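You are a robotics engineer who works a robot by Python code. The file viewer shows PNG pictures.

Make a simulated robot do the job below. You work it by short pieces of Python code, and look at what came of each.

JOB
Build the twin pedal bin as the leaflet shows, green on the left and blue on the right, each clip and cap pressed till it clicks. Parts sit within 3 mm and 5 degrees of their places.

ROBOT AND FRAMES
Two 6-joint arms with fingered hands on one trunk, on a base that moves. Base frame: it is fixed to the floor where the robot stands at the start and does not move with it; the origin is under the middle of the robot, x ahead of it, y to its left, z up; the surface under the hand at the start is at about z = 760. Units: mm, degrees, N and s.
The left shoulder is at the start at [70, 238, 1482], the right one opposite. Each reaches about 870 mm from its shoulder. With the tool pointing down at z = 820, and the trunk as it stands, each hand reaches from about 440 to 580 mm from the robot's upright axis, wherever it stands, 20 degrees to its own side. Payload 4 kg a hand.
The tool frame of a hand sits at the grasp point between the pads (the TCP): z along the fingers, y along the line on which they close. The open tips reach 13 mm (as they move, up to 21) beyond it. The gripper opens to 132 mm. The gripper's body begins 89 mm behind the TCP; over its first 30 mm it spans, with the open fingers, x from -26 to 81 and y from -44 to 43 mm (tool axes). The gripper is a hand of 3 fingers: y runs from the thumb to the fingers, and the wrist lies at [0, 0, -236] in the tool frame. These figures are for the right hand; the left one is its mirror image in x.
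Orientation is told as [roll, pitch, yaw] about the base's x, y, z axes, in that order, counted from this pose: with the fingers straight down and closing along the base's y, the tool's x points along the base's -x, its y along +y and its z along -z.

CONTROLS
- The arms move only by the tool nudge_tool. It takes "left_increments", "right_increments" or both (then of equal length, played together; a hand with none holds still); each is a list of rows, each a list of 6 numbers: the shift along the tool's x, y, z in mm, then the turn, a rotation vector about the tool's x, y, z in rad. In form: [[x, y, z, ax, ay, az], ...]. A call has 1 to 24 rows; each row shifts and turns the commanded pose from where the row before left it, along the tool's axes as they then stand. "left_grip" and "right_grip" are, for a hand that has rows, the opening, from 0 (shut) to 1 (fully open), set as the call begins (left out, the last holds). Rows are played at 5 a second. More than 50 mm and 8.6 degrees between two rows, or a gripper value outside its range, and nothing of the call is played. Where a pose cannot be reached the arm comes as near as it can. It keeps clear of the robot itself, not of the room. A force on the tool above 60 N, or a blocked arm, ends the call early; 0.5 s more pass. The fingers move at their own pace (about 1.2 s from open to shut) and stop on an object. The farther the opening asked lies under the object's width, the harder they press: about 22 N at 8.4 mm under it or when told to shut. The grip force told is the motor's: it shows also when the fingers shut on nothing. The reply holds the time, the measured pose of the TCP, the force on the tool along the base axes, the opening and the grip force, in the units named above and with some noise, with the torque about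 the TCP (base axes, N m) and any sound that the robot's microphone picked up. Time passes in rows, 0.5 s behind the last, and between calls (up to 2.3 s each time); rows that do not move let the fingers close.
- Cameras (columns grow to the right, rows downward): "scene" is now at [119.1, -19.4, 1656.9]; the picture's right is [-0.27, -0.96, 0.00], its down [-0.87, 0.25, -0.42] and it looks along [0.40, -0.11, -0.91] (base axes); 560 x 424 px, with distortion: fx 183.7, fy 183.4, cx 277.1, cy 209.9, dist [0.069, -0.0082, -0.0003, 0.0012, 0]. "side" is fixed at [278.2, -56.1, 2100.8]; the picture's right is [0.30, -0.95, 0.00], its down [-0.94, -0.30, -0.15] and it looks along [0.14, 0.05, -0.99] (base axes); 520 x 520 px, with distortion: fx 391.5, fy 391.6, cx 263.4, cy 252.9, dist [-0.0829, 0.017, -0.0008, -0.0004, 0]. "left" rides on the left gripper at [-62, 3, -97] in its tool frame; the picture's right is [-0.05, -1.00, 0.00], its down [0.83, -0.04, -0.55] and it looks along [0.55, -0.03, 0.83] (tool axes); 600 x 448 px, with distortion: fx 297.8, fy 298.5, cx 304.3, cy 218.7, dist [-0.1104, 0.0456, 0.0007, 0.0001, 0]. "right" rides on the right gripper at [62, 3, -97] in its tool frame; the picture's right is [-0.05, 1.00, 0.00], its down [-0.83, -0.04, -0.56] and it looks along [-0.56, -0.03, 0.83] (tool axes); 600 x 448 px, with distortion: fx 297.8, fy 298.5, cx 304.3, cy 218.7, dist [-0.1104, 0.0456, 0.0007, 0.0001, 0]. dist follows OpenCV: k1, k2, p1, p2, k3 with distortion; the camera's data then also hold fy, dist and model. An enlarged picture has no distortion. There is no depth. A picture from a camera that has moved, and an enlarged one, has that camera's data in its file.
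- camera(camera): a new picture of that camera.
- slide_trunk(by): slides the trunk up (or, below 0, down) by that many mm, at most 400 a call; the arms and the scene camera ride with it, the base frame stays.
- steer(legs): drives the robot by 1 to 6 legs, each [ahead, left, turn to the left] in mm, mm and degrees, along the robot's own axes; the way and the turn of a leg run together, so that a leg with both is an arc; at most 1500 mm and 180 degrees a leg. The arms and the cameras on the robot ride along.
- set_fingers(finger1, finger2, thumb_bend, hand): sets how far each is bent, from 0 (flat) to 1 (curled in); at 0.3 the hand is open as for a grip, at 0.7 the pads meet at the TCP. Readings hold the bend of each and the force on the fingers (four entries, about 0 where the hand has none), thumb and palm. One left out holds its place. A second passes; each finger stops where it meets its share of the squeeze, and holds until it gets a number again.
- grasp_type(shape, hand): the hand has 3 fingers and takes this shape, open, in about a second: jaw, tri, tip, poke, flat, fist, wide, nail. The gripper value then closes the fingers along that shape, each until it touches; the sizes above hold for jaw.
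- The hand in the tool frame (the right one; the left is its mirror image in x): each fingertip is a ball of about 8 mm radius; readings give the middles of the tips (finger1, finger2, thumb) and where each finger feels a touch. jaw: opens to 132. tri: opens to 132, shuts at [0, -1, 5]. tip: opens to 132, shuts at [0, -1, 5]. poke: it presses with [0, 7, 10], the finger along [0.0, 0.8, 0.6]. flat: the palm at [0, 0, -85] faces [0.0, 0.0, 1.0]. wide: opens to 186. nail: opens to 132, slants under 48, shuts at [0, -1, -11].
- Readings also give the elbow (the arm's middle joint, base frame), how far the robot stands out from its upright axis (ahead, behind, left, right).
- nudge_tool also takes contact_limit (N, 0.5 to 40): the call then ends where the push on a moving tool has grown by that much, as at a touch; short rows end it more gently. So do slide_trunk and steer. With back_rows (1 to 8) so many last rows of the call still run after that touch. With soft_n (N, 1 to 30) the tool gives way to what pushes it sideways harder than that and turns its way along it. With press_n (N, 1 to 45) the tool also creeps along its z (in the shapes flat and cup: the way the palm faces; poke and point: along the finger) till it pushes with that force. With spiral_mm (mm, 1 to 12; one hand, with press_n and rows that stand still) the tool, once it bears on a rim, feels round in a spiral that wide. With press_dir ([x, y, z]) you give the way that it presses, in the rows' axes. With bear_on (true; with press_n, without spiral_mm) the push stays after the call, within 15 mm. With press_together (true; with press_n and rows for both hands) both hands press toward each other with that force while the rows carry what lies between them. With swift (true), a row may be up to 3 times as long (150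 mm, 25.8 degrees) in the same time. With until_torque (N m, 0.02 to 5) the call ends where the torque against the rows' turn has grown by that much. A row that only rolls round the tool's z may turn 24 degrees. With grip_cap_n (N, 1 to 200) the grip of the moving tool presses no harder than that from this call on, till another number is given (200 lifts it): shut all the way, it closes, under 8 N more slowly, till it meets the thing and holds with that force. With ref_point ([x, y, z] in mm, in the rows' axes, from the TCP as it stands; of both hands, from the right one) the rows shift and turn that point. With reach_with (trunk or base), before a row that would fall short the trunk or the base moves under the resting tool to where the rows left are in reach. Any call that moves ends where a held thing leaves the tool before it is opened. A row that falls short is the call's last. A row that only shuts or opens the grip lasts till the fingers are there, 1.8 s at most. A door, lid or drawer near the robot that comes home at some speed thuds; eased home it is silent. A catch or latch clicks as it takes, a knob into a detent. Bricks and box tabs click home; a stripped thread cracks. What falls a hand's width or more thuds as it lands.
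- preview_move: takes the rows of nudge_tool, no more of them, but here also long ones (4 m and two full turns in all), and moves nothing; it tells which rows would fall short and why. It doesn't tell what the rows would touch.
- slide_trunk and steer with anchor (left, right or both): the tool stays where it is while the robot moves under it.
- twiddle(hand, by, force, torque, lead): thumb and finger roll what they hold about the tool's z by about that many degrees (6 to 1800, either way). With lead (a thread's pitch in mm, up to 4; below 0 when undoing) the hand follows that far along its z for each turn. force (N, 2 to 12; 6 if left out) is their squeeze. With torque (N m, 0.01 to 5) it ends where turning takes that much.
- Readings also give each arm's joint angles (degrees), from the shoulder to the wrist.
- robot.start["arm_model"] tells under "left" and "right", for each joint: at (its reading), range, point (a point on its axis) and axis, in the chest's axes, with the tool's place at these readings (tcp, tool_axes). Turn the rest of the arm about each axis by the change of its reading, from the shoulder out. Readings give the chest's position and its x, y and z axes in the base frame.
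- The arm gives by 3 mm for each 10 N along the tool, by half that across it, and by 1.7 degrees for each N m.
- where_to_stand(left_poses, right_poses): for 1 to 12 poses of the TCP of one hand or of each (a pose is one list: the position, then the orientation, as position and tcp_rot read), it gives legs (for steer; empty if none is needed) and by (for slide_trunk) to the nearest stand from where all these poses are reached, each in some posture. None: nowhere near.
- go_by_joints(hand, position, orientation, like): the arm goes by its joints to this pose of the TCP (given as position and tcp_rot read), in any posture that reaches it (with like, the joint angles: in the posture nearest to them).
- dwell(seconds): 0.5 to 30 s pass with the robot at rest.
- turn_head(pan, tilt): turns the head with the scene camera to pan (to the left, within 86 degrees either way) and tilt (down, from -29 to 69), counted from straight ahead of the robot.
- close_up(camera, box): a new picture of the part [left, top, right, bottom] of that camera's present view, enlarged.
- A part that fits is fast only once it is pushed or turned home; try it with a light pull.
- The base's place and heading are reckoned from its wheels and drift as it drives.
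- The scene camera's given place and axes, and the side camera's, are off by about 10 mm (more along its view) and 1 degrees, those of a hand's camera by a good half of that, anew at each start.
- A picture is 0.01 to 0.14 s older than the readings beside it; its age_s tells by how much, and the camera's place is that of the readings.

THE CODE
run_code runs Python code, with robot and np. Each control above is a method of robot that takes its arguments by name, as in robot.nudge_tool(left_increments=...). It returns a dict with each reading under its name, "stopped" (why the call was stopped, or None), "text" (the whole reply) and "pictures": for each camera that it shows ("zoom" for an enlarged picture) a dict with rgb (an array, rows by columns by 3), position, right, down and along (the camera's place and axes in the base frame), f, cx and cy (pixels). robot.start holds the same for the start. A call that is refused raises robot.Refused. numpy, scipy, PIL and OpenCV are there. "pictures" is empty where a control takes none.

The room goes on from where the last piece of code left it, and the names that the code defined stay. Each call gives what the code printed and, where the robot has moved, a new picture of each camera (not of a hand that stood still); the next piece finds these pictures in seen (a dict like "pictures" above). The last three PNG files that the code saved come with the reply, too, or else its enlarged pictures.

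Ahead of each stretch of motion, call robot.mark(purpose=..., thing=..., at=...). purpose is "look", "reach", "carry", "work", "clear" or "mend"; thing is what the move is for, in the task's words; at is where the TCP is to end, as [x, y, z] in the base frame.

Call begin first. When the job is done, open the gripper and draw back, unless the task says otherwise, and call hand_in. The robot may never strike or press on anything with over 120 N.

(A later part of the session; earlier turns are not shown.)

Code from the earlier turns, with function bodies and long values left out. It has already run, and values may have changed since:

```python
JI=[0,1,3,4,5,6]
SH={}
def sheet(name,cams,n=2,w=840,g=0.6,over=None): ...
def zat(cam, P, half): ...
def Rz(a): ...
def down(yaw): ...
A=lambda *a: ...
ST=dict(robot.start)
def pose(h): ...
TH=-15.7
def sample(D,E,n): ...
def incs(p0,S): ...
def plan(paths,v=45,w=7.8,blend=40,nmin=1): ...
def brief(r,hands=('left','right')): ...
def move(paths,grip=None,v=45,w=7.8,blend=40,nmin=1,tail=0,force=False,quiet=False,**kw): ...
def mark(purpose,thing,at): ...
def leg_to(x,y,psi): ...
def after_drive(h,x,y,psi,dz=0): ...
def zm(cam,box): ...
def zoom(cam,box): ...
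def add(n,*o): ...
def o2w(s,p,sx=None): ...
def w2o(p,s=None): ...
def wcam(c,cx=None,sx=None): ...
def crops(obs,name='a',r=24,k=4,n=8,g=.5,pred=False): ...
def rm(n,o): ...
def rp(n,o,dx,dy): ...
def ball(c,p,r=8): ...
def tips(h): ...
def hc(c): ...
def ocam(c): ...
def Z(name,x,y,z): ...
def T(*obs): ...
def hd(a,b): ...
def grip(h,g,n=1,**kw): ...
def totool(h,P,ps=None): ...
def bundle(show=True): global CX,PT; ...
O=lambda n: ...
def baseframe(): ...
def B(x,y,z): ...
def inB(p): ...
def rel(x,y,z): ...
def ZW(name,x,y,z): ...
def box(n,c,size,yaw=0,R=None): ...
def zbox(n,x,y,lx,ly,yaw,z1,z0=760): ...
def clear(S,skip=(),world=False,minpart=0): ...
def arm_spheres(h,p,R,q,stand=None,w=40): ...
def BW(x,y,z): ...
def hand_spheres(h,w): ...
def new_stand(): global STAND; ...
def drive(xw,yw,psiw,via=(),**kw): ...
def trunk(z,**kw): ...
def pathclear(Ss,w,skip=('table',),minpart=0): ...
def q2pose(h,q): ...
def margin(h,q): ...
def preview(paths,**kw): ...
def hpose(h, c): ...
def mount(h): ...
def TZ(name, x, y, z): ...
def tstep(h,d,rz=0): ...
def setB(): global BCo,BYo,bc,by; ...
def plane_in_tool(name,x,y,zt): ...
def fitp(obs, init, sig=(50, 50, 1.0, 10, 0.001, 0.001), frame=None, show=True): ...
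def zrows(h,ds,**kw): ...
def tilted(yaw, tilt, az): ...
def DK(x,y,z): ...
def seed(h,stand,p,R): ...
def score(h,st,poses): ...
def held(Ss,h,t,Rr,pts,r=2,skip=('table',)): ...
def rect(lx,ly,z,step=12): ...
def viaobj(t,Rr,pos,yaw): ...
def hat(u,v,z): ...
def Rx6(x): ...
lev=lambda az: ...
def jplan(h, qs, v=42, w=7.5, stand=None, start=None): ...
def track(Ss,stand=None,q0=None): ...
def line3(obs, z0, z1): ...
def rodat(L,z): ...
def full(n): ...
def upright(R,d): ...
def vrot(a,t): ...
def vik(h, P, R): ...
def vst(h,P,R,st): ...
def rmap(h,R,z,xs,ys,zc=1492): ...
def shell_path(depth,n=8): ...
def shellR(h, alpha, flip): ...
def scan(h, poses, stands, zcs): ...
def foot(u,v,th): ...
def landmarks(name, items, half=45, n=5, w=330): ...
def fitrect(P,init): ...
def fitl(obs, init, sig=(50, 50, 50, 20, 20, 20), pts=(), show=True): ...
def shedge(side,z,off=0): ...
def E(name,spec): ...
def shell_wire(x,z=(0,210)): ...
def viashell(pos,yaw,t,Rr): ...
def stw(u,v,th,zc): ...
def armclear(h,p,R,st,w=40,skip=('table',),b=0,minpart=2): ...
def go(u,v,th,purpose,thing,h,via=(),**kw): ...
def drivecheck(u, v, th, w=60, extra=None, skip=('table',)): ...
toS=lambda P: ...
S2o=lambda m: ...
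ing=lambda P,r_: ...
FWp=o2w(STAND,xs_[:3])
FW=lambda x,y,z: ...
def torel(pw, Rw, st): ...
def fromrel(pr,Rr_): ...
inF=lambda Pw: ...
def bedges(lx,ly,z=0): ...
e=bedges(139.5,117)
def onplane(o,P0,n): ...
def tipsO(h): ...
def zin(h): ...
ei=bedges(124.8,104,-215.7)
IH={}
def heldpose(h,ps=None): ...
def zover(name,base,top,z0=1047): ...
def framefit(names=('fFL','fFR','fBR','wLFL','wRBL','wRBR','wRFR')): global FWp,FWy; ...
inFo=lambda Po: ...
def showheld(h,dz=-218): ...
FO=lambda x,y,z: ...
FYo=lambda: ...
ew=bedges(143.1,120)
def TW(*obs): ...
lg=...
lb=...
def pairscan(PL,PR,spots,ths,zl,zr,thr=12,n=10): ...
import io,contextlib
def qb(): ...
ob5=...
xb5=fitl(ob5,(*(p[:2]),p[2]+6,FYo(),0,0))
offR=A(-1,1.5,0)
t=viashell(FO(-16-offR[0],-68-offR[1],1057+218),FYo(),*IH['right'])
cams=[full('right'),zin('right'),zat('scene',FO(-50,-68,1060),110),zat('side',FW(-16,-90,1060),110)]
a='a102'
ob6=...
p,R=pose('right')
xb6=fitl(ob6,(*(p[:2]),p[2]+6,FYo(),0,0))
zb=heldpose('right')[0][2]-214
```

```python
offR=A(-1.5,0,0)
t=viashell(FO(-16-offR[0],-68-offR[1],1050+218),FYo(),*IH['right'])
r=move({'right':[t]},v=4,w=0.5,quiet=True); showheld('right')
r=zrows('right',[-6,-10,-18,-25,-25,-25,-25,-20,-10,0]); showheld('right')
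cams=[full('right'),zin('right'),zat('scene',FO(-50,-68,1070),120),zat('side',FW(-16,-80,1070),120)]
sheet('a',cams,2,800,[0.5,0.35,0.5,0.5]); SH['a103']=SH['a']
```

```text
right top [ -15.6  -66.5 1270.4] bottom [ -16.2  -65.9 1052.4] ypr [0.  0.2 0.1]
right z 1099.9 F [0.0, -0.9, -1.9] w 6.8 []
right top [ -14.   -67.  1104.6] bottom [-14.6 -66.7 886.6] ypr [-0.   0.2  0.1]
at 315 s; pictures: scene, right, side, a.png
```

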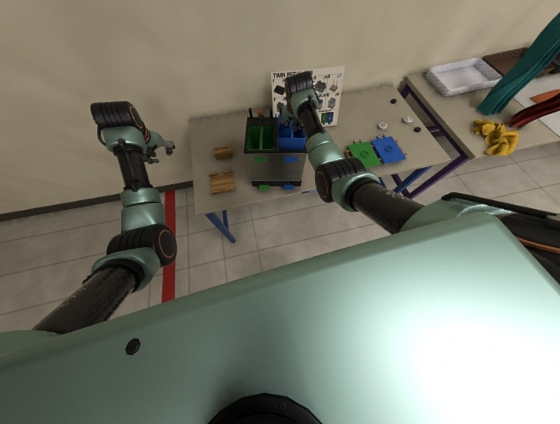

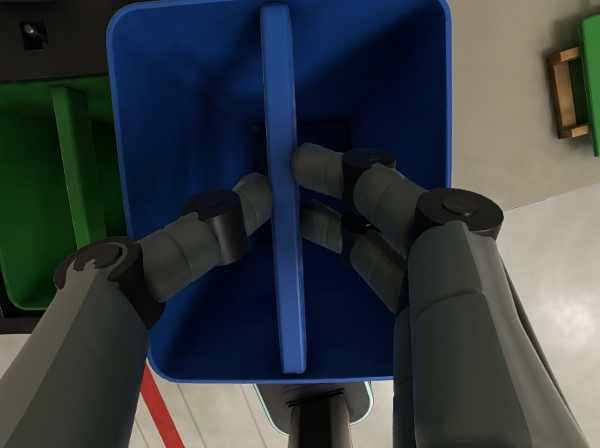

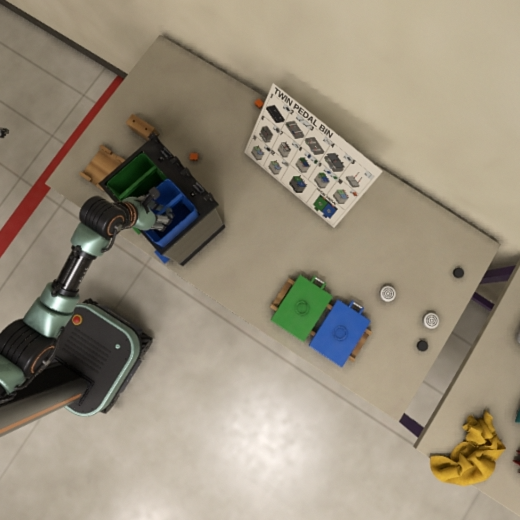

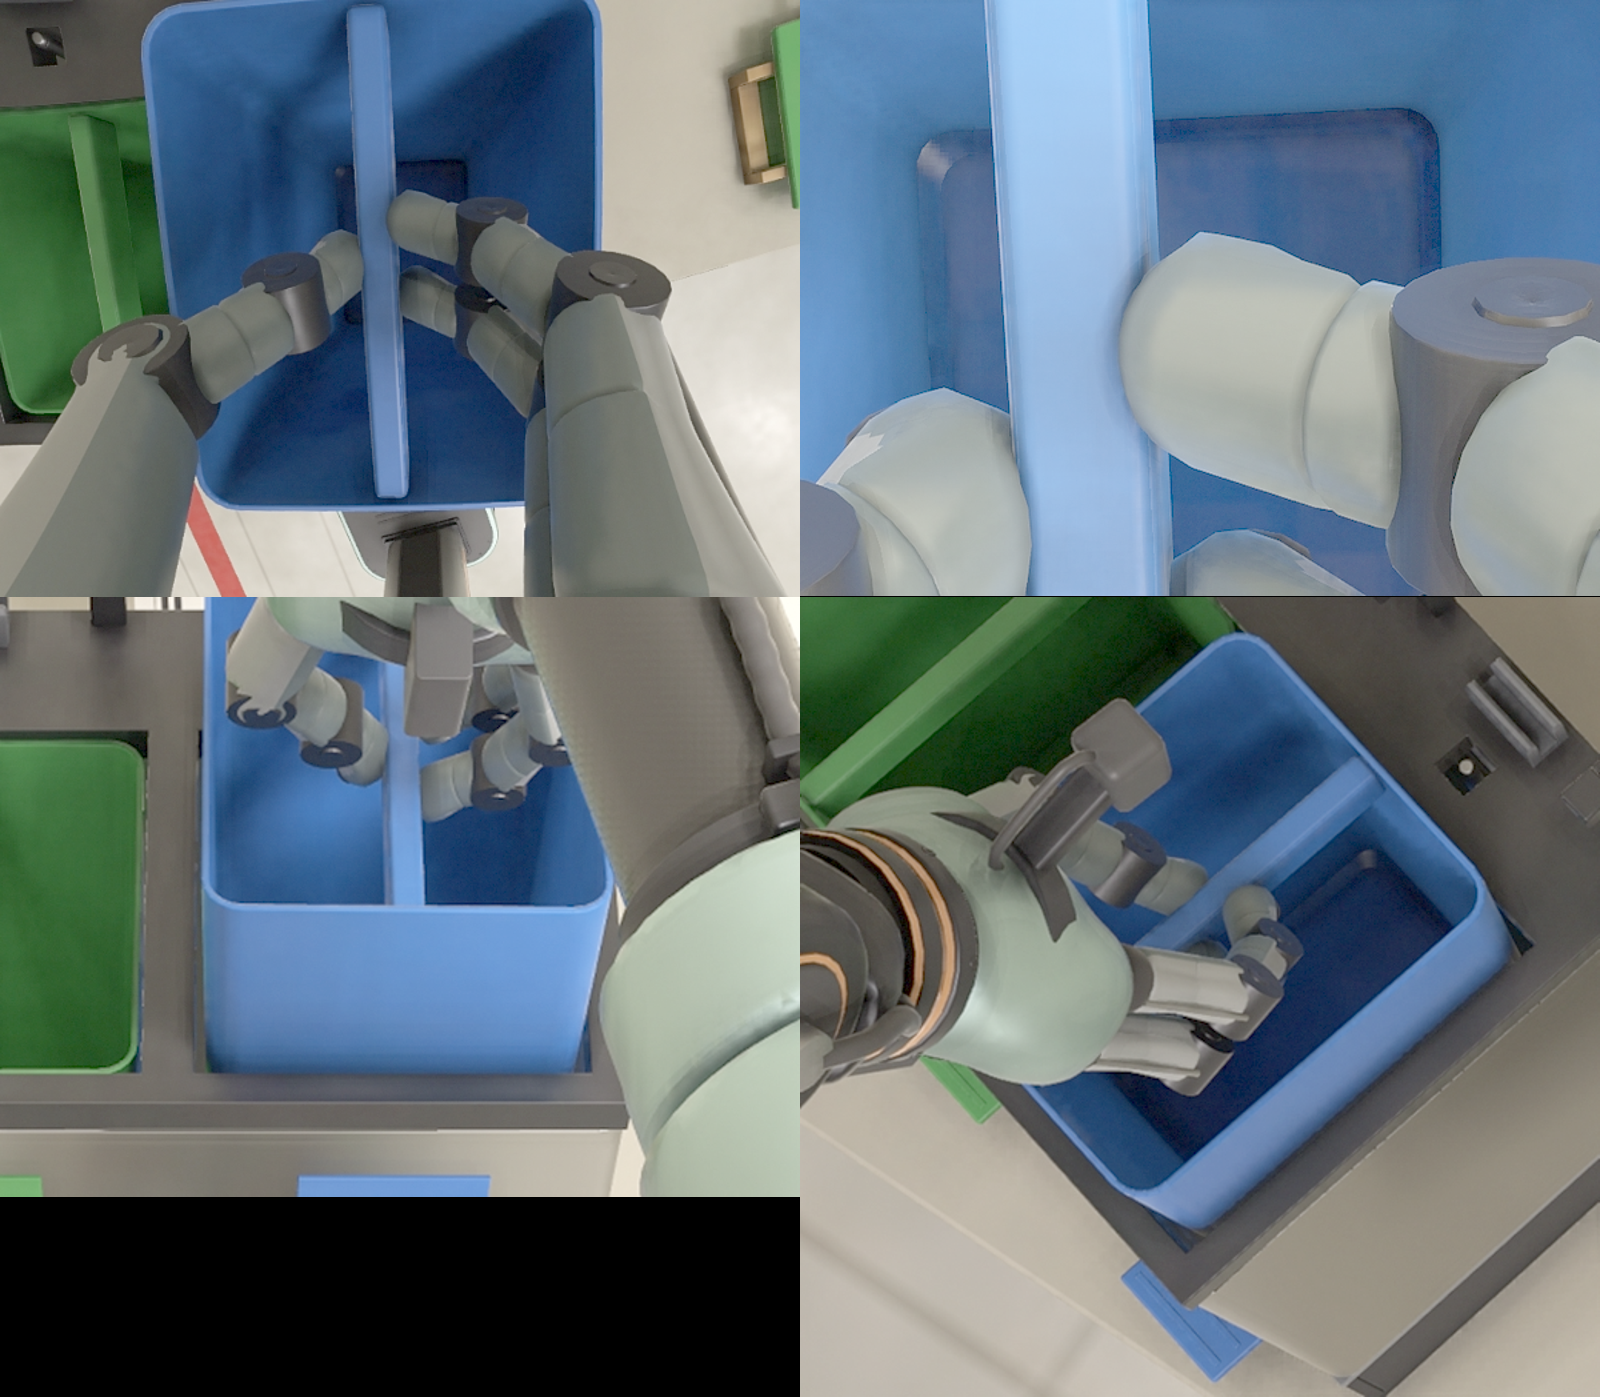

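```python
a='a103'
ob7=E(a,[(e['L'],[(141,55),(154,200),(166,290)]),(e['R'],[(602,30),(603,150),(601,240)]),(e['B'],[(185,2)]),(e['F'],[(250,511),(400,512),(510,508)])])+E(a,[(ei['L'],[(917,170),(931,380)]),(ei['R'],[(1438,150),(1442,250)]),(ei['B'],[(960,131),(1180,119),(1390,107)])])
p,R=pose('right'); xb7=fitl(ob7,(*(p[:2]),p[2]+6,FYo(),0,0))
IH['right']=(R.T@(xb7[:3]-p),R.T@Rx6(xb7)); showheld('right')
zt=heldpose('right')[0][2]
print('rim front',[inFo(Z(a,x,y,zt)) for x,y in [(240,910),(570,912),(1030,1090),(1112,1183)]],'\nleft',[inFo(Z(a,x,y,zt)) for x,y in [(202,860),(204,630),(1140,708),(1215,642)]],'\nright',[inFo(Z(a,x,y,zt)) for x,y in [(612,880),(1172,1188),(1475,918)]],'\nback',[inFo(Z(a,x,y,zt)) for x,y in [(1268,645),(1475,866)]])
print('window',[inFo(Z(a,x,y,1045.5)) for x,y in [(194,1074),(592,1074),(198,731),(1187,1253),(1533,946)]])
```

```text
fit [ 427.1  321.7 1105.6  -25.4    0.5    0.6] +- [0.5 0.4 0.4 0.3 0.2 0.1] 
 res [0.7, 0.0, 0.2, -0.4, -0.1, -0.3, 0.7, -0.3, -0.5, -0.3, 0.2, 0.1, -0.4, 0.0, -0.1, 0.1, 0.4]
right top [ -15.   -67.3 1105.6] bottom [-17.  -65.  887.6] ypr [0.  0.5 0.6]
rim front [array([ -84. ,  -20.5, 1105.6]), array([ -84.7, -113.6, 1105.6]), array([ -84.6,  -78.2, 1105.6]), array([ -84.9, -115.6, 1105.6])] 
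left [array([ -64.9,   -9.6, 1105.6]), array([  28.5,   -9.4, 1105.6]), array([  14.4,  -11.6, 1105.6]), array([  44.2,  -11.3, 1105.6])] 
right [array([ -72.6, -126.1, 1105.6]), array([ -72.9, -128.7, 1105.6]), array([  45.6, -127.8, 1105.6])] 
back [array([  55.3,  -22.7, 1105.6]), array([  56. , -115.9, 1105.6])]
window [array([ -88.6,   -7. , 1045.5]), array([ -88.5, -127.2, 1045.5]), array([  55.5,   -7. , 1045.5]), array([ -87.8, -128.6, 1045.5]), array([  55.2, -128.1, 1045.5])]
at 315 s; pictures: none, as the robot has not moved
```

```python
t=viashell(FO(-16.7,-66,1051),FYo(),*IH['right'])
p,R=pose('right')
r=move({'right':[(t[0]+A(0,0,25),t[1],8),t]},v=16,quiet=True); showheld('right')
r=zrows('right',[-3]*6,contact_limit=3); showheld('right'); brief(r,['right'])
cams=[full('right'),zin('right'),zat('side',FW(-16,-68,1045),110)]
sheet('a',cams,2,800,[0.5,0.35,0.5]); SH['a104']=SH['a']
```

```text
right top [ -16.1  -66.  1051.1] bottom [-16.5 -65.4 833.1] ypr [0.  0.1 0.2]
right z 1035.5 F [-0.3, 0.0, 0.2] w 6.8 ["stopped in row 6 (right hand): the force on the tool changed by as much as was asked; the commanded pose now lies on the row's line, as far along as the tool got"]
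right top [ -15.1  -65.7 1041.2] bottom [-15.2 -65.1 823.2] ypr [0.  0.  0.2]
t=318.5 stop=stopped in row 6 (right hand): the force on the tool changed by as much as was asked; the commanded pose now lies on the row's line, as far along as the tool got
 right p=[428.9, 323.7, 1035.5] rpy=[-0.8, 24.2, 154.7] F=[-0.3, 0.0, 0.2] M=[-0.02, -0.01, -0.01] w=6.8 gf=22.1 ff=[9.8, 10.5, 0.0, 0.1, 20.6, 0.0] q=[46, -1, 0, 42, -7, -65, 108]
 NOTE right_touch: [[11.8, 6.1, 4.6], [-12.3, 5.9, 4.1], [0.4, -4.3, 3.9]] | right joints allow a turn about the tool's z of: [60.0, -280.0] | stopped in row 6 (right hand): the force on the tool changed by as much as was asked; the commanded pose now lies on the row's line, as far along as the tool got
at 319 s; pictures: scene, right, side, a.png
```

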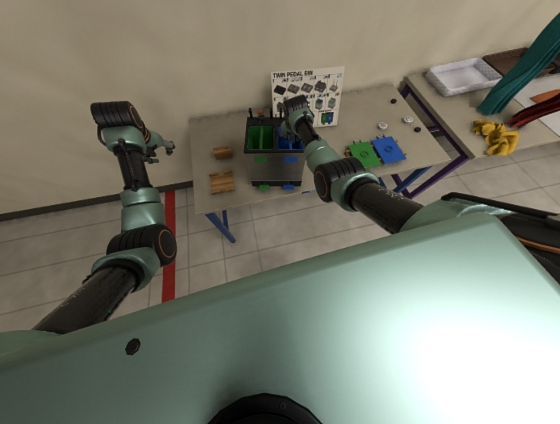

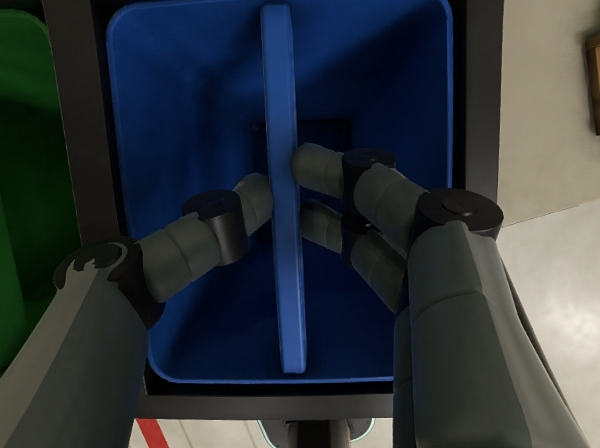

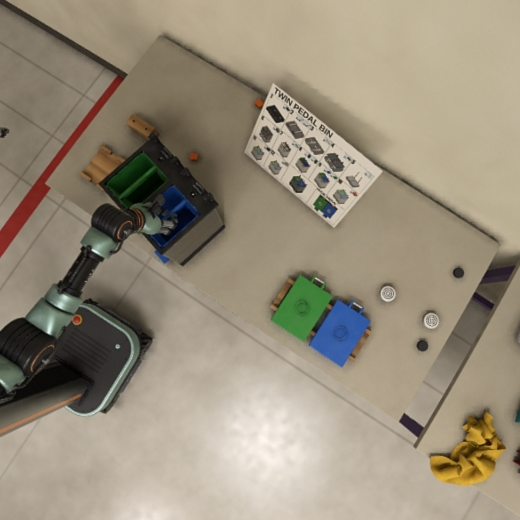

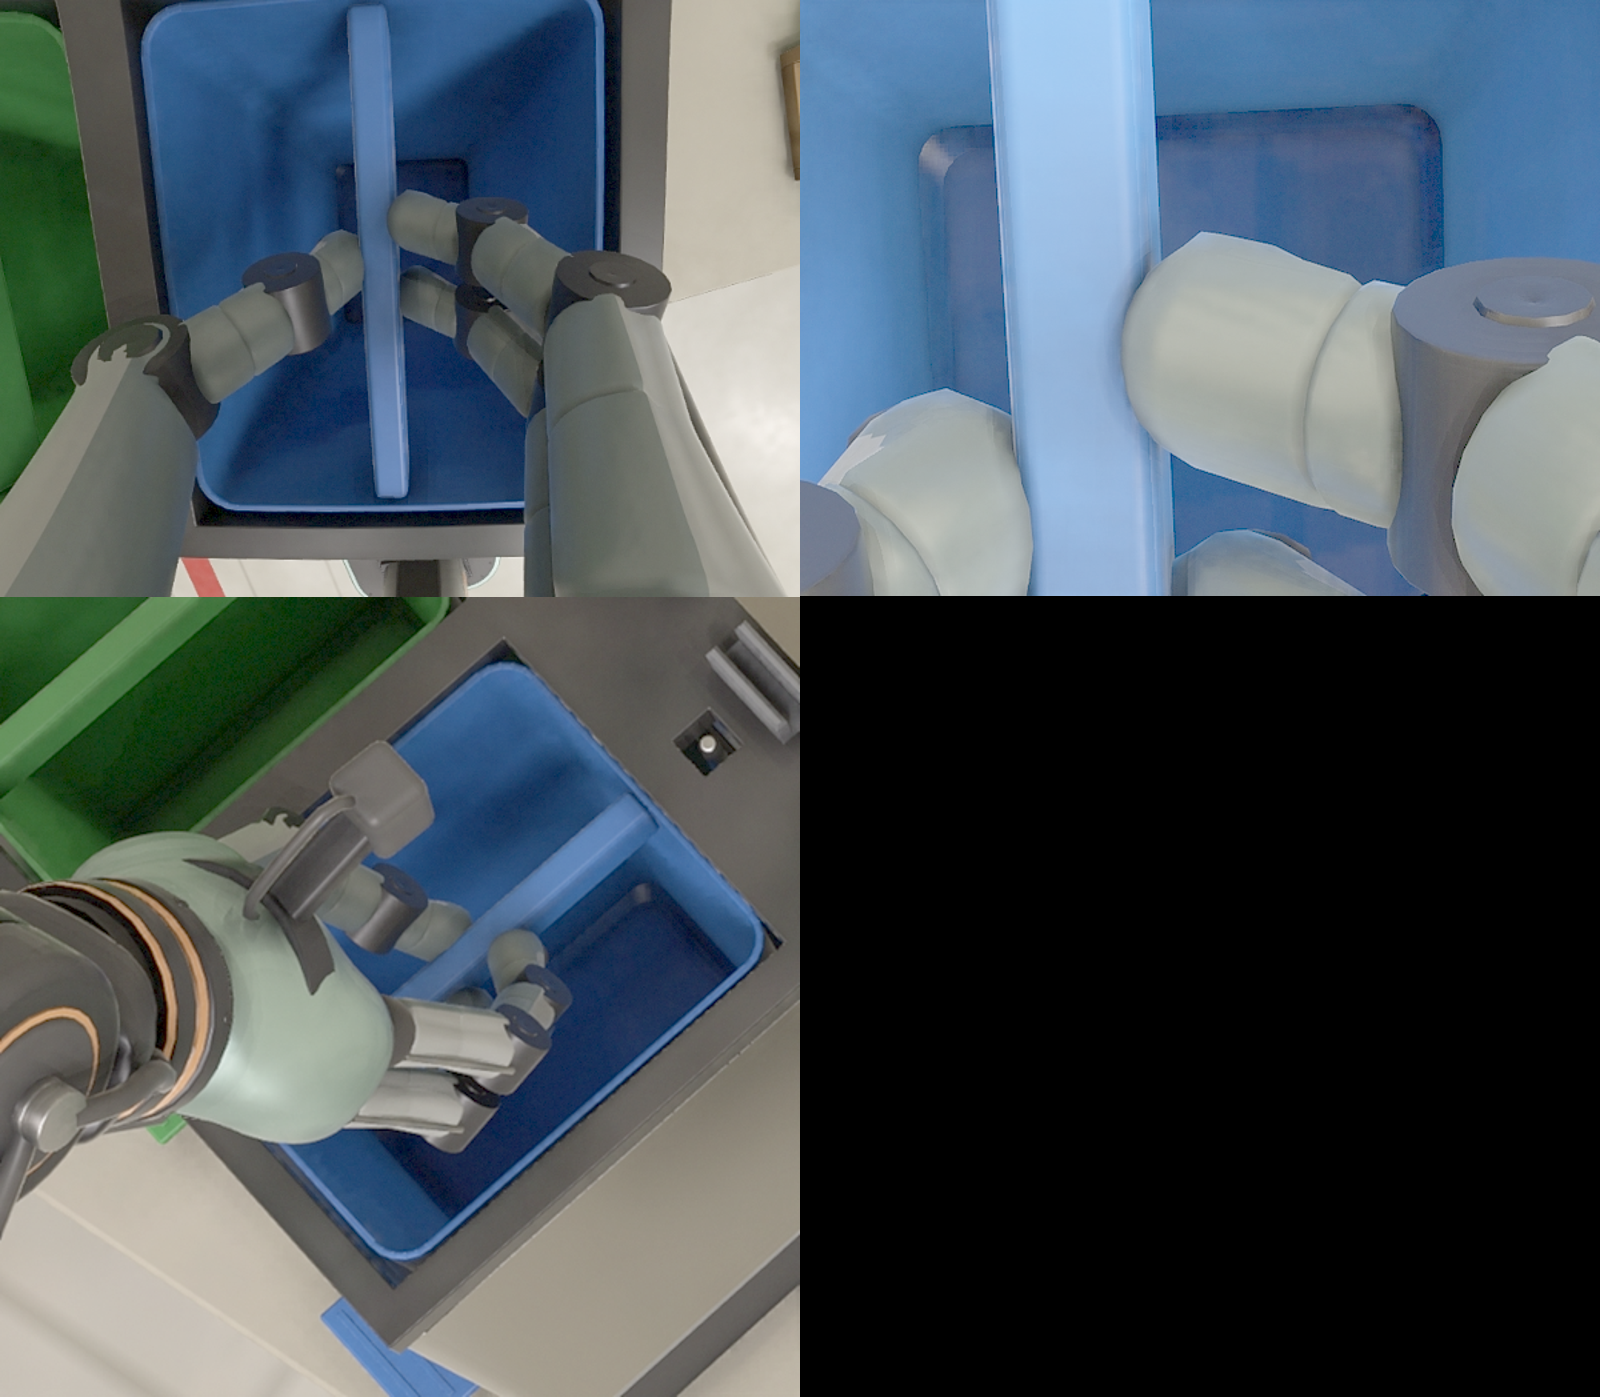

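```python
a='a104'
ow=E(a,[(ew['L'],[(122,10),(140,160),(160,300)]),(ew['R'],[(622,20),(622,130),(619,240)]),(ew['F'],[(210,526),(400,526),(515,523)])])
xw=fitl(ow,(*FO(-16,-68,1045),FYo(),0,0),sig=(50,50,50,20,.1,.1))
ob8=E(a,[(e['L'],[(141,55),(155,200),(167,290)]),(e['R'],[(604,30),(605,150),(603,240)]),(e['F'],[(250,511),(400,512),(510,508)])])
xb8=fitl(ob8,(*FO(-16,-68,1042),FYo(),0,0),sig=(50,50,50,20,.1,.1))
print('bucket in window',Rx6(xw).T@(xb8[:3]-xw[:3]),xb8[3]-xw[3])
LS1=(-315,-140,-16); LS2=(-315,-140,14)
rd={}
for h,S_,r_,yw in (('left',LS1,lg,180),('right',LS2,lb,0)):
    pr,Rr_=torel(A(r_[0],r_[1],1125),down(r_[2]+yw),stw(*S_,1492)); pr[0]=655; rd[h]=fromrel(pr,Rr_); q,mg=vst(h,*rd[h],None); print(h,pr,np.round(q[0]),mg)
print(JI)
```

```text
fit [ 426.9  323.4 1043.9  -25.1   -0.     0. ] +- [0.5 0.4 0.4 0.4 0.1 0.1] 
 res [0.0, -0.2, 0.2, 0.0, 0.1, -0.2, -0.0, 0.1, -0.1]
fit [ 427.8  324.3 1040.3  -25.5    0.     0. ] +- [0.5 0.4 0.4 0.5 0.1 0.1] 
 res [0.2, -0.2, -0.0, -0.2, 0.2, 0.0, 0.0, -0.1, 0.1]
bucket in window [ 0.4  1.2 -3.5] -0.34029670536056855
left [ 655.   249.4 1125. ] [[  52.    1.    0.   52.    1. -103.  -74.]
 [  52.    1.    0.   52. -179.  103.  106.]] [[ 11.8 -15.2]]
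right [ 655.  -241.9 1125. ] [[  51.    0.    0.   52.    0. -103.  -77.]
 [  51.    0.    0.   52. -180.  103.  103.]] [[ 11.7 -15.8]]
[0, 1, 3, 4, 5, 6]
at 319 s; pictures: none, as the robot has not moved
```

```python
p,R=pose('right')
mark('clear','blue bucket',p+A(0,0,60))
grip('right',0.24)
p,R=pose('right'); pl,Rl=pose('left')
yR=ST['right_tcp_rot'][2]-360; yL=ST['left_tcp_rot'][2]
yR1=lb[2]-(LS2[2]+TH)+ST['robot x, y, heading'][2]; yL1=lg[2]-(LS1[2]+TH)+ST['robot x, y, heading'][2]-180
print(yR,yR1,yL,yL1)
W={'right':[(p+A(0,0,60),R,25),((p+rd['right'][0])/2+A(0,0,45),tilted((yR+yR1)/2,12,FYo())),rd['right']],
   'left':[((pl+rd['left'][0])/2,tilted((yL+yL1)/2,12,yL)),rd['left']]}
Ss=preview(W,w=8.2); pathclear(Ss,32,skip=('table','bin')); track(Ss)
```

```text
t=319.9 stop=None
 right p=[428.4, 323.8, 1035.8] rpy=[-0.8, 24.2, 154.7] F=[0.1, 0.0, 0.4] M=[-0.01, -0.03, 0.01] w=30.7 gf=0.1 ff=[0.0, 0.1, 0.0, 0.0, 0.0, 0.0] q=[46, -1, 0, 42, -7, -65, 108]
 NOTE left_mean force: [-0.02, -0.17, 0.16] | right_mean force: [0.0, 0.24, 0.0] | right joints allow a turn about the tool's z of: [60.0, -280.0]
  tips [[12.0, 22.8, 5.0], [-11.5, 24.1, 5.1], [0.2, -24.7, 3.5]] bend [0.61, 0.6, 0.61]
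-205.3 -22.59278998316561 3.7 -172.5459279288267
right rows 25 margins [17, 17, 17, 17, 18, 18, 18, 18, 18, 18, 18, 19, 19, 19, 19, 19, 18, 17, 16, 15, 14, 13, 12, 12, 12] dq 9 q [  52.    0.    0.   52.    0. -103.  -77.]
left rows 25 margins [14, 15, 15, 16, 16, 17, 17, 17, 17, 18, 18, 18, 17, 17, 16, 15, 15, 14, 14, 13, 13, 12, 12, 12, 12] dq 8 q [  52.    1.    0.   52.    1. -103.  -74.]
every row is in reach
right clearance [('posts', (80, 0, 0)), ('block', (392, 0, 0)), ('lids', (418, 0, 0))]
left clearance [('posts', (369, 1, 0)), ('block', (408, 0, 0)), ('wall', (641, 2, 1))]
right joints
 [[  47.   47.   47.   47.   47.   47.   47.   48.   48.   48.   49.   49.   49.   49.   49.   49.   50.   50.   50.   50.   51.   51.   51.   51.   52.]
 [  -1.   -0.   -0.    0.    0.    1.    1.    1.    1.    1.    1.    1.    1.    1.    1.    1.    1.    1.    1.    1.    1.    1.    1.    1.    0.]
 [  43.   50.   52.   53.   54.   54.   55.   55.   55.   55.   55.   55.   55.   55.   55.   55.   55.   55.   54.   54.   53.   53.   52.   52.   52.]
 [  -7.   -6.   -5.   -4.   -3.   -2.   -2.   -1.   -1.   -1.   -1.   -0.   -0.    0.    0.    1.    1.    2.    2.    2.    2.    2.    1.    1.    0.]
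 [ -67.  -73.  -76.  -78.  -80.  -82.  -84.  -85.  -87.  -88.  -90.  -91.  -92.  -93.  -95.  -96.  -97.  -98.  -99. -100. -101. -102. -103. -103. -103.]
 [ 108.  103.   94.   86.   77.   69.   61.   53.   44.   36.   28.   20.   12.    4.   -5.  -13.  -21.  -29.  -37.  -45.  -53.  -61.  -69.  -75.  -77.]]
left joints
 [[  39.   39.   39.   39.   40.   40.   41.   42.   42.   43.   43.   44.   44.   45.   45.   46.   47.   47.   48.   49.   50.   50.   51.   52.   52.]
 [  -1.   -0.    0.    1.    1.    1.    1.    1.    1.    1.    2.    2.    2.    2.    2.    2.    2.    2.    2.    2.    2.    2.    2.    1.    1.]
 [  73.   73.   73.   72.   72.   71.   70.   69.   69.   68.   67.   66.   65.   64.   63.   62.   61.   60.   58.   57.   56.   54.   53.   52.   52.]
 [  -7.   -5.   -4.   -3.   -2.   -2.   -1.   -1.   -0.    0.    0.    1.    1.    1.    2.    2.    2.    3.    3.    3.    2.    2.    1.    1.    1.]
 [ -89.  -90.  -90.  -91.  -92.  -93.  -94.  -94.  -95.  -96.  -96.  -97.  -98.  -98.  -99. -100. -100. -101. -101. -102. -102. -103. -103. -103. -103.]
 [  99.   92.   84.   77.   69.   62.   54.   46.   39.   31.   24.   16.    8.    1.   -7.  -14.  -22.  -30.  -37.  -45.  -52.  -60.  -67.  -72.  -74.]]
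at 320 s; pictures: scene, right, side
```

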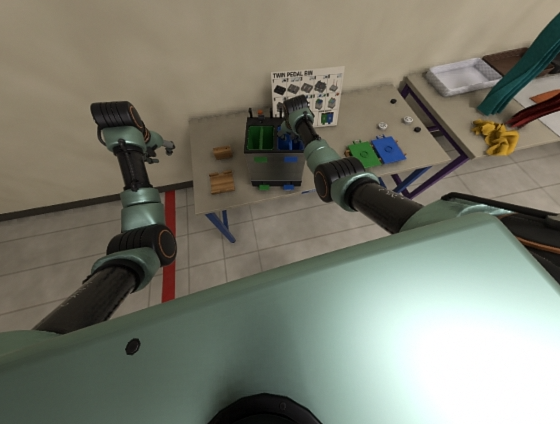

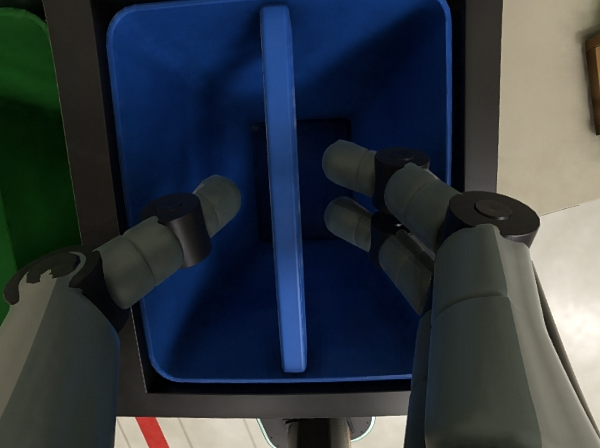

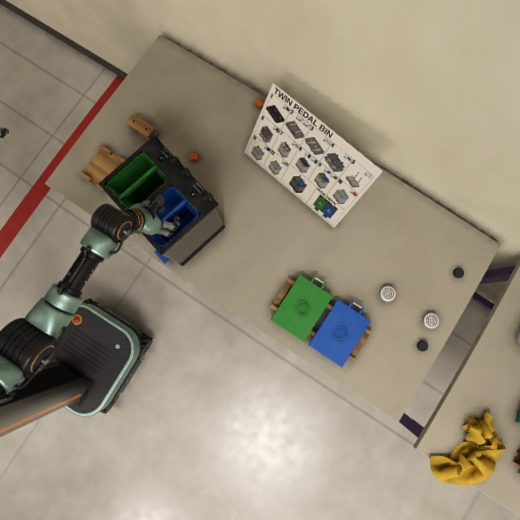

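```python
mark('reach','lids',rd['right'][0])
print(len(plan(W,w=8.5)['right']))
r=move(W,w=8.5)
drivecheck(*LS1,w=32)
cams=[full('right'),zat('right',FO(100,-70,1055),50),zat('side',FW(0,0,1045),170),zat('scene',FO(100,70,1055),50)]
sheet('a',cams,2,800,0.5); SH['a105']=SH['a']
```

```text
25
t=326.5 stop=None
 right p=[349.6, 353.0, 1125.2] rpy=[0.2, -0.1, -22.5] F=[1.1, 0.1, 0.8] M=[0.0, -0.01, -0.02] w=30.9 gf=0.1 ff=[0.1, 0.1, 0.0, 0.0, 0.1, 0.0] q=[50, 0, 0, 55, 0, -105, -77]
 left p=[427.7, 836.0, 1125.7] rpy=[0.2, -0.3, -172.7] F=[-0.4, -0.4, 0.2] M=[0.0, 0.0, 0.01] w=30.9 gf=0.2 ff=[0.1, 0.1, 0.0, 0.0, 0.0, 0.0] q=[51, 2, 0, 54, 1, -105, -74]
 NOTE left joints allow a turn about the tool's z of: [90.0, -240.0] | right joints allow a turn about the tool's z of: [240.0, -90.0]
drive clearance [(('left', 'posts'), (49, 0, np.float64(0.58))), (('left', 'bin'), (66, 0, np.float64(0.29))), (('right', 'bin'), (66, 0, np.float64(0.0))), (('right', 'posts'), (128, 1, np.float64(0.12))), (('right', 'lids'), (312, 0, np.float64(0.38)))]
at 327 s; pictures: scene, right, left, side, a.png
```

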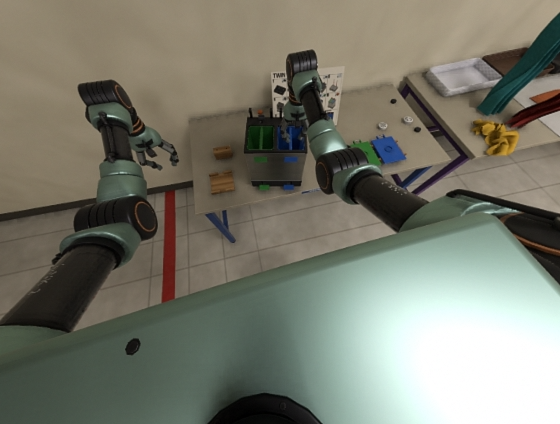

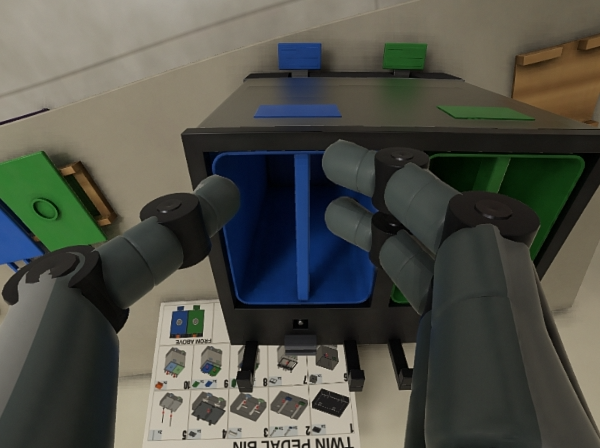

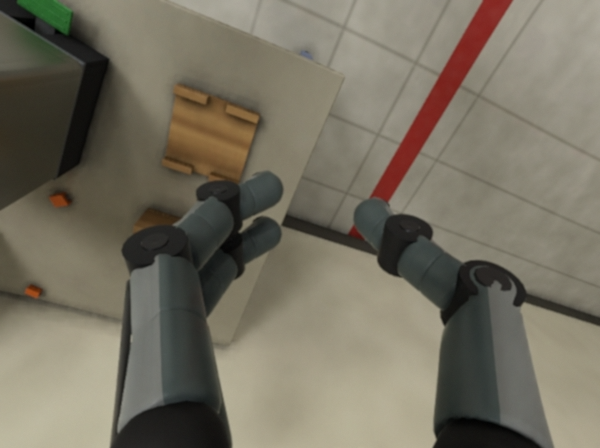

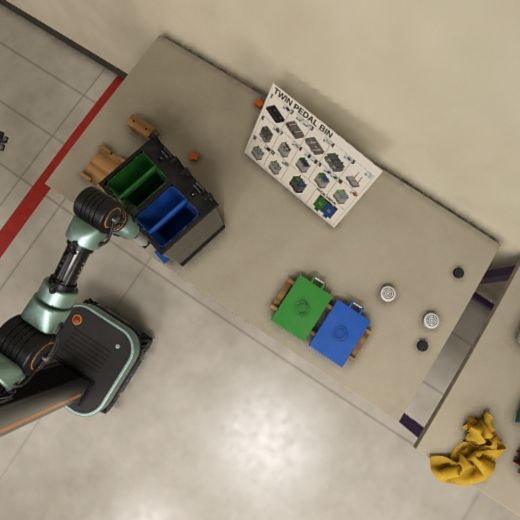

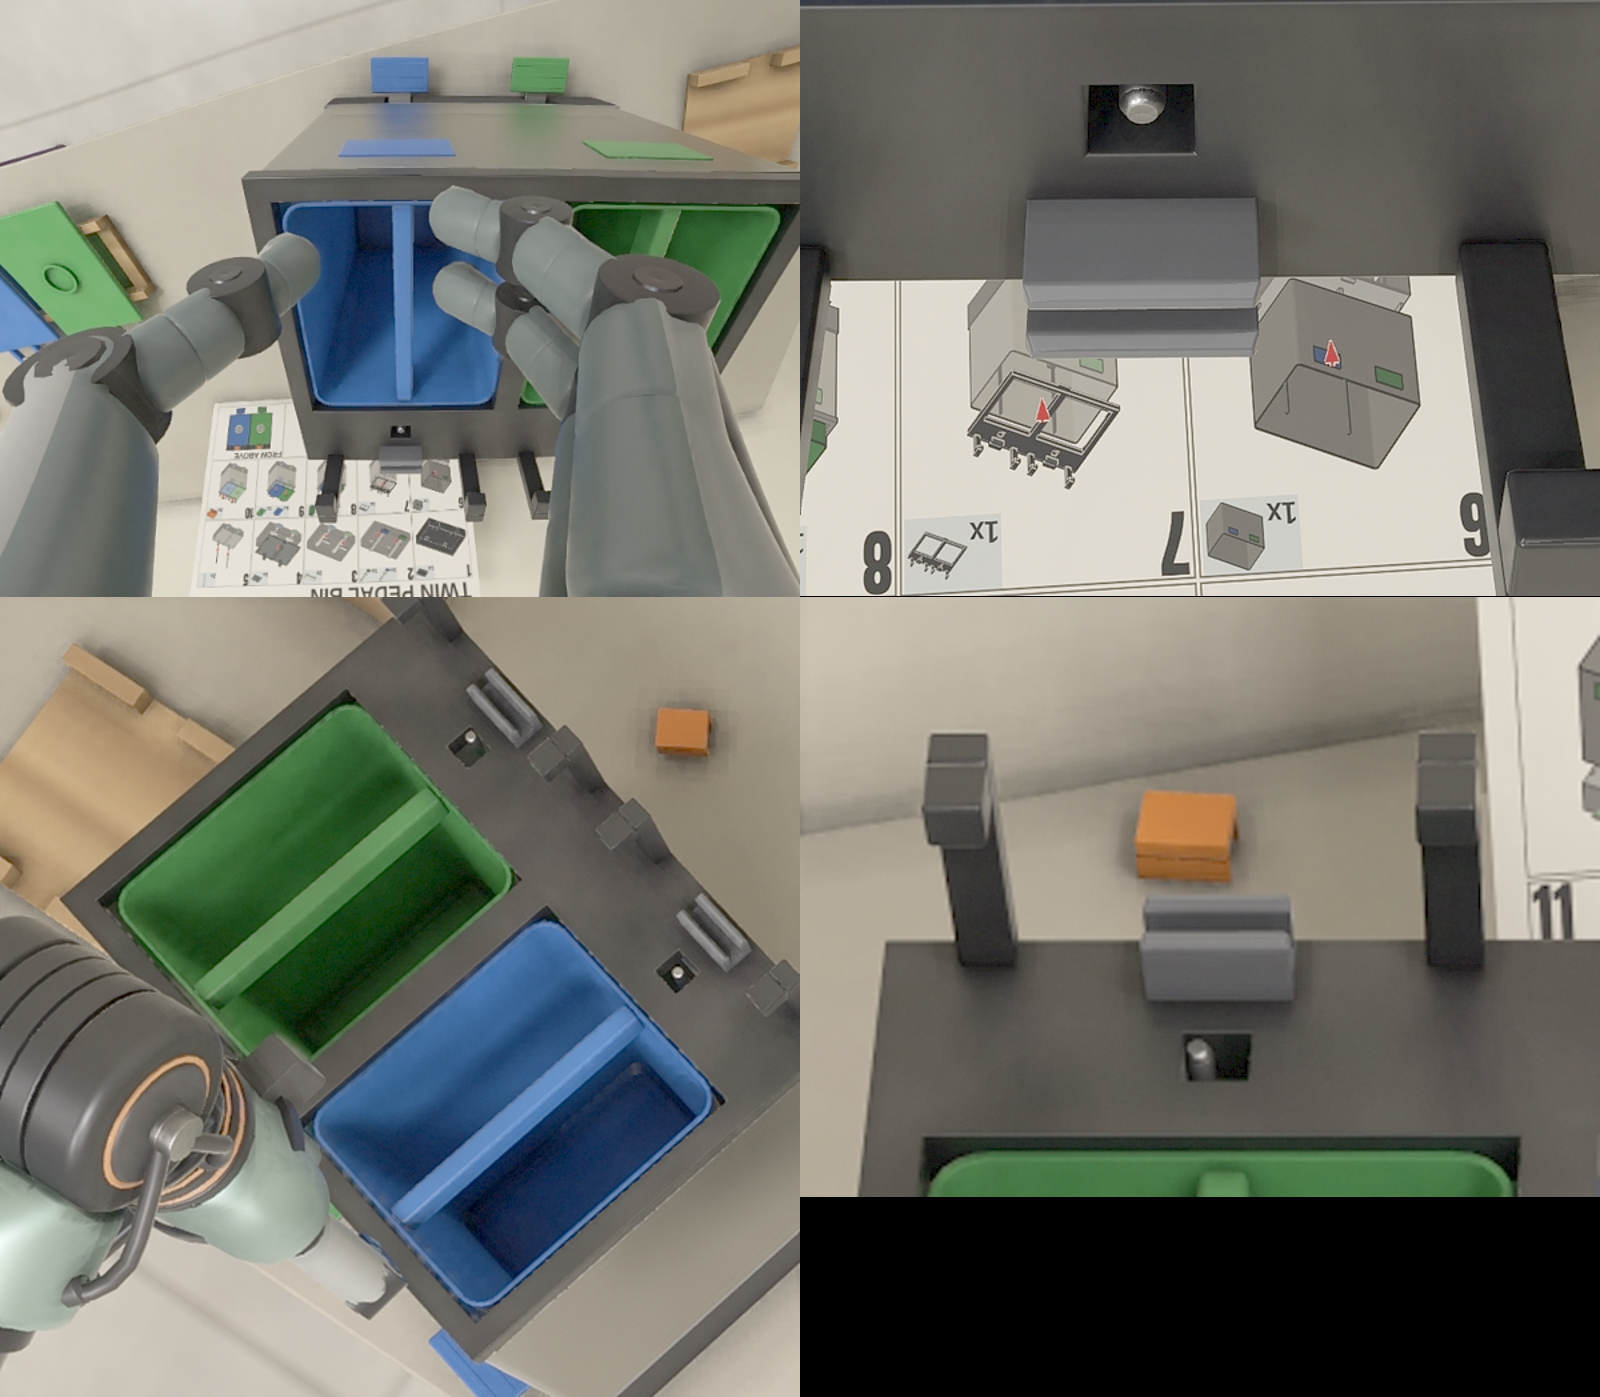

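```python
a='a105'
for n,xy in {'fFR':(243,180),'wRFR':(272,203),'wRBR':(313,409),'wRBL':(495,408),'fBR':(306,459)}.items(): add(n,(a,*xy))
qb(); framefit()
nX=Rz(FYo())@A(1,0,0)
b1=Z(a,1027,198,FWp[2]); b2=Z(a,1256,197,FWp[2]); print('seat base',inFo(b1),inFo(b2),'hole',inFo(Z(a,1087,154,FWp[2])),inFo(Z(a,1196,154,FWp[2])),inFo(Z(a,1089,85,FWp[2])))
print('front wall top',inFo(onplane((a,1024,281),b1,nX)),inFo(onplane((a,1260,283),b1,nX)))
for z in (1056,1057,1058): print(z,[inFo(Z(a,1140,y,z))[0] for y in (282,296,307,325,342,355)])
cams=[zm('left',[35,180,85,218]),zm('left',[10,272,60,310]),zat('side',A(708,353,770),32),zat('side',A(995,190,770),32),zm('right',[165,300,215,345]),zm('right',[150,345,200,385])]
sheet('a',cams,3,540,0.6); SH['a106']=SH['a']
```

```text
stand 10 [33.4  7.8 -3.6] rms 0.79 pose noise max [0.5 0.4 0.9 0.1 0.1 0.1]
frame [ 482.6  339.5 1044.5] -28.960124981344276 res [-0.3 -0.4 -0.2  0.2  0.5  0.1  0.7  0.1 -0.6  0.2 -0.3  0.1  0.3 -0.3] z [1043.4 1043.8 1045.2 1044.9 1044.5 1044.8 1045.1]
seat base [  94.5  -84.8 1044.5] [  94.6  -54.8 1044.5] hole [  85.4  -76.7 1044.5] [  85.6  -62.7 1044.5] [  71.7  -76.1 1044.5]
front wall top [  94.5  -84.6 1056.4] [  94.5  -54.8 1057. ]
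1056 [np.float64(95.56736799288001), np.float64(98.57001105051249), np.float64(100.95508155603483), np.float64(104.90792618560364), np.float64(108.69932994226573), np.float64(111.63758070256802)]
1057 [np.float64(94.03010871148328), np.float64(97.01414423284159), np.float64(99.3844343315369), np.float64(103.31278297592911), np.float64(107.08069120495853), np.float64(110.00073347142533)]
1058 [np.float64(92.49284943008652), np.float64(95.45827741517071), np.float64(97.81378710703922), np.float64(101.71763976625485), np.float64(105.4620524676513), np.float64(108.36388624028285)]
at 327 s; pictures: a.png
```

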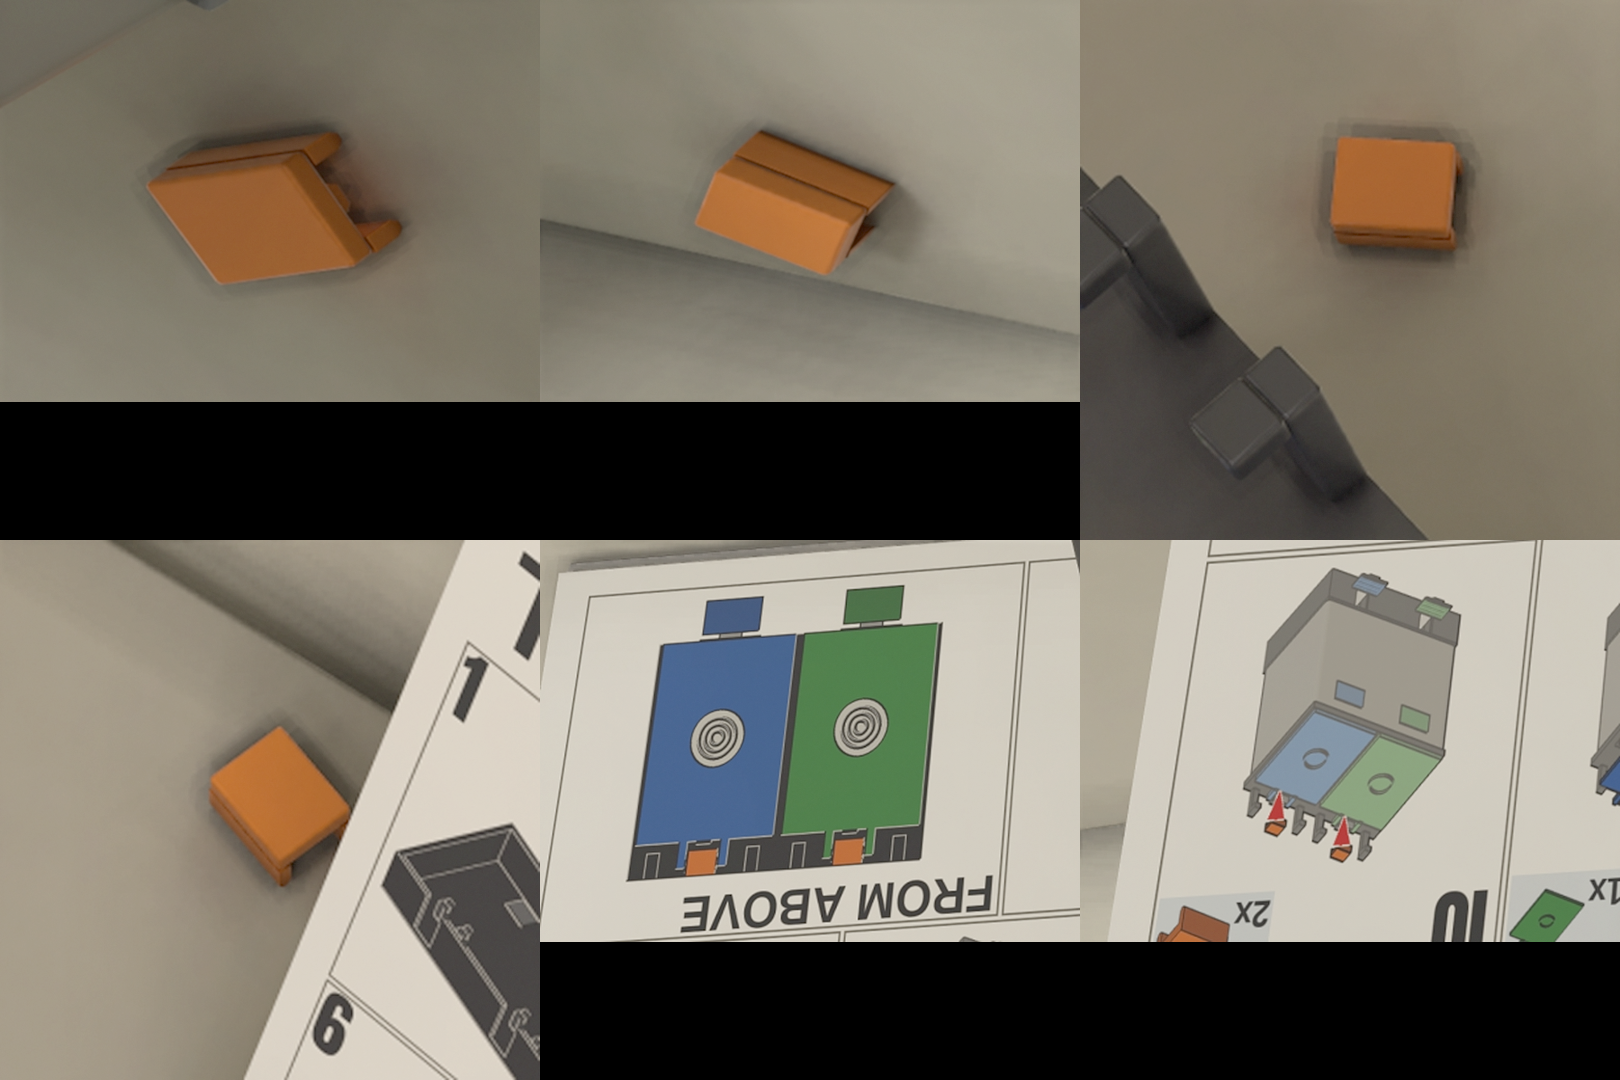

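```python
r=go(*LS1,'reach','green lid','left')
landmarks('a107',[('left','gring'),('left','bring'),('left','cap1'),('left','leafBR'),('right','bring'),('right','cap2'),('right','filt2'),('scene','gring'),('scene','cap2'),('scene','filt1'),('scene','leafTL'),('scene','fFR')],n=4,w=420)
```

```text
legs [[176.4, -742.1, -19.0]] -> [-329.6, -90.8, -26.1]
t=331.3 stop=None
 left p=[370.3, -149.3, 1126.9] rpy=[0.0, -0.2, 170.4] F=[0.6, -0.4, 0.4] M=[0.0, 0.02, 0.0] w=30.9 gf=0.1 ff=[0.1, 0.1, 0.1, 0.1, 0.1, 0.0] q=[51, 2, 0, 54, 1, -105, -74]
 right p=[155.6, -589.5, 1125.0] rpy=[0.1, 0.0, -39.4] F=[-0.1, -0.1, -0.7] M=[0.02, -0.02, 0.01] w=30.9 gf=0.1 ff=[0.0, 0.0, 0.0, 0.0, 0.0, 0.0] q=[50, 0, 0, 55, 0, -105, -77]
stand uv [-310.9 -167.4] -13.956694735424474
out of view right bring
at 331 s; pictures: scene, right, left, side, a.png
```

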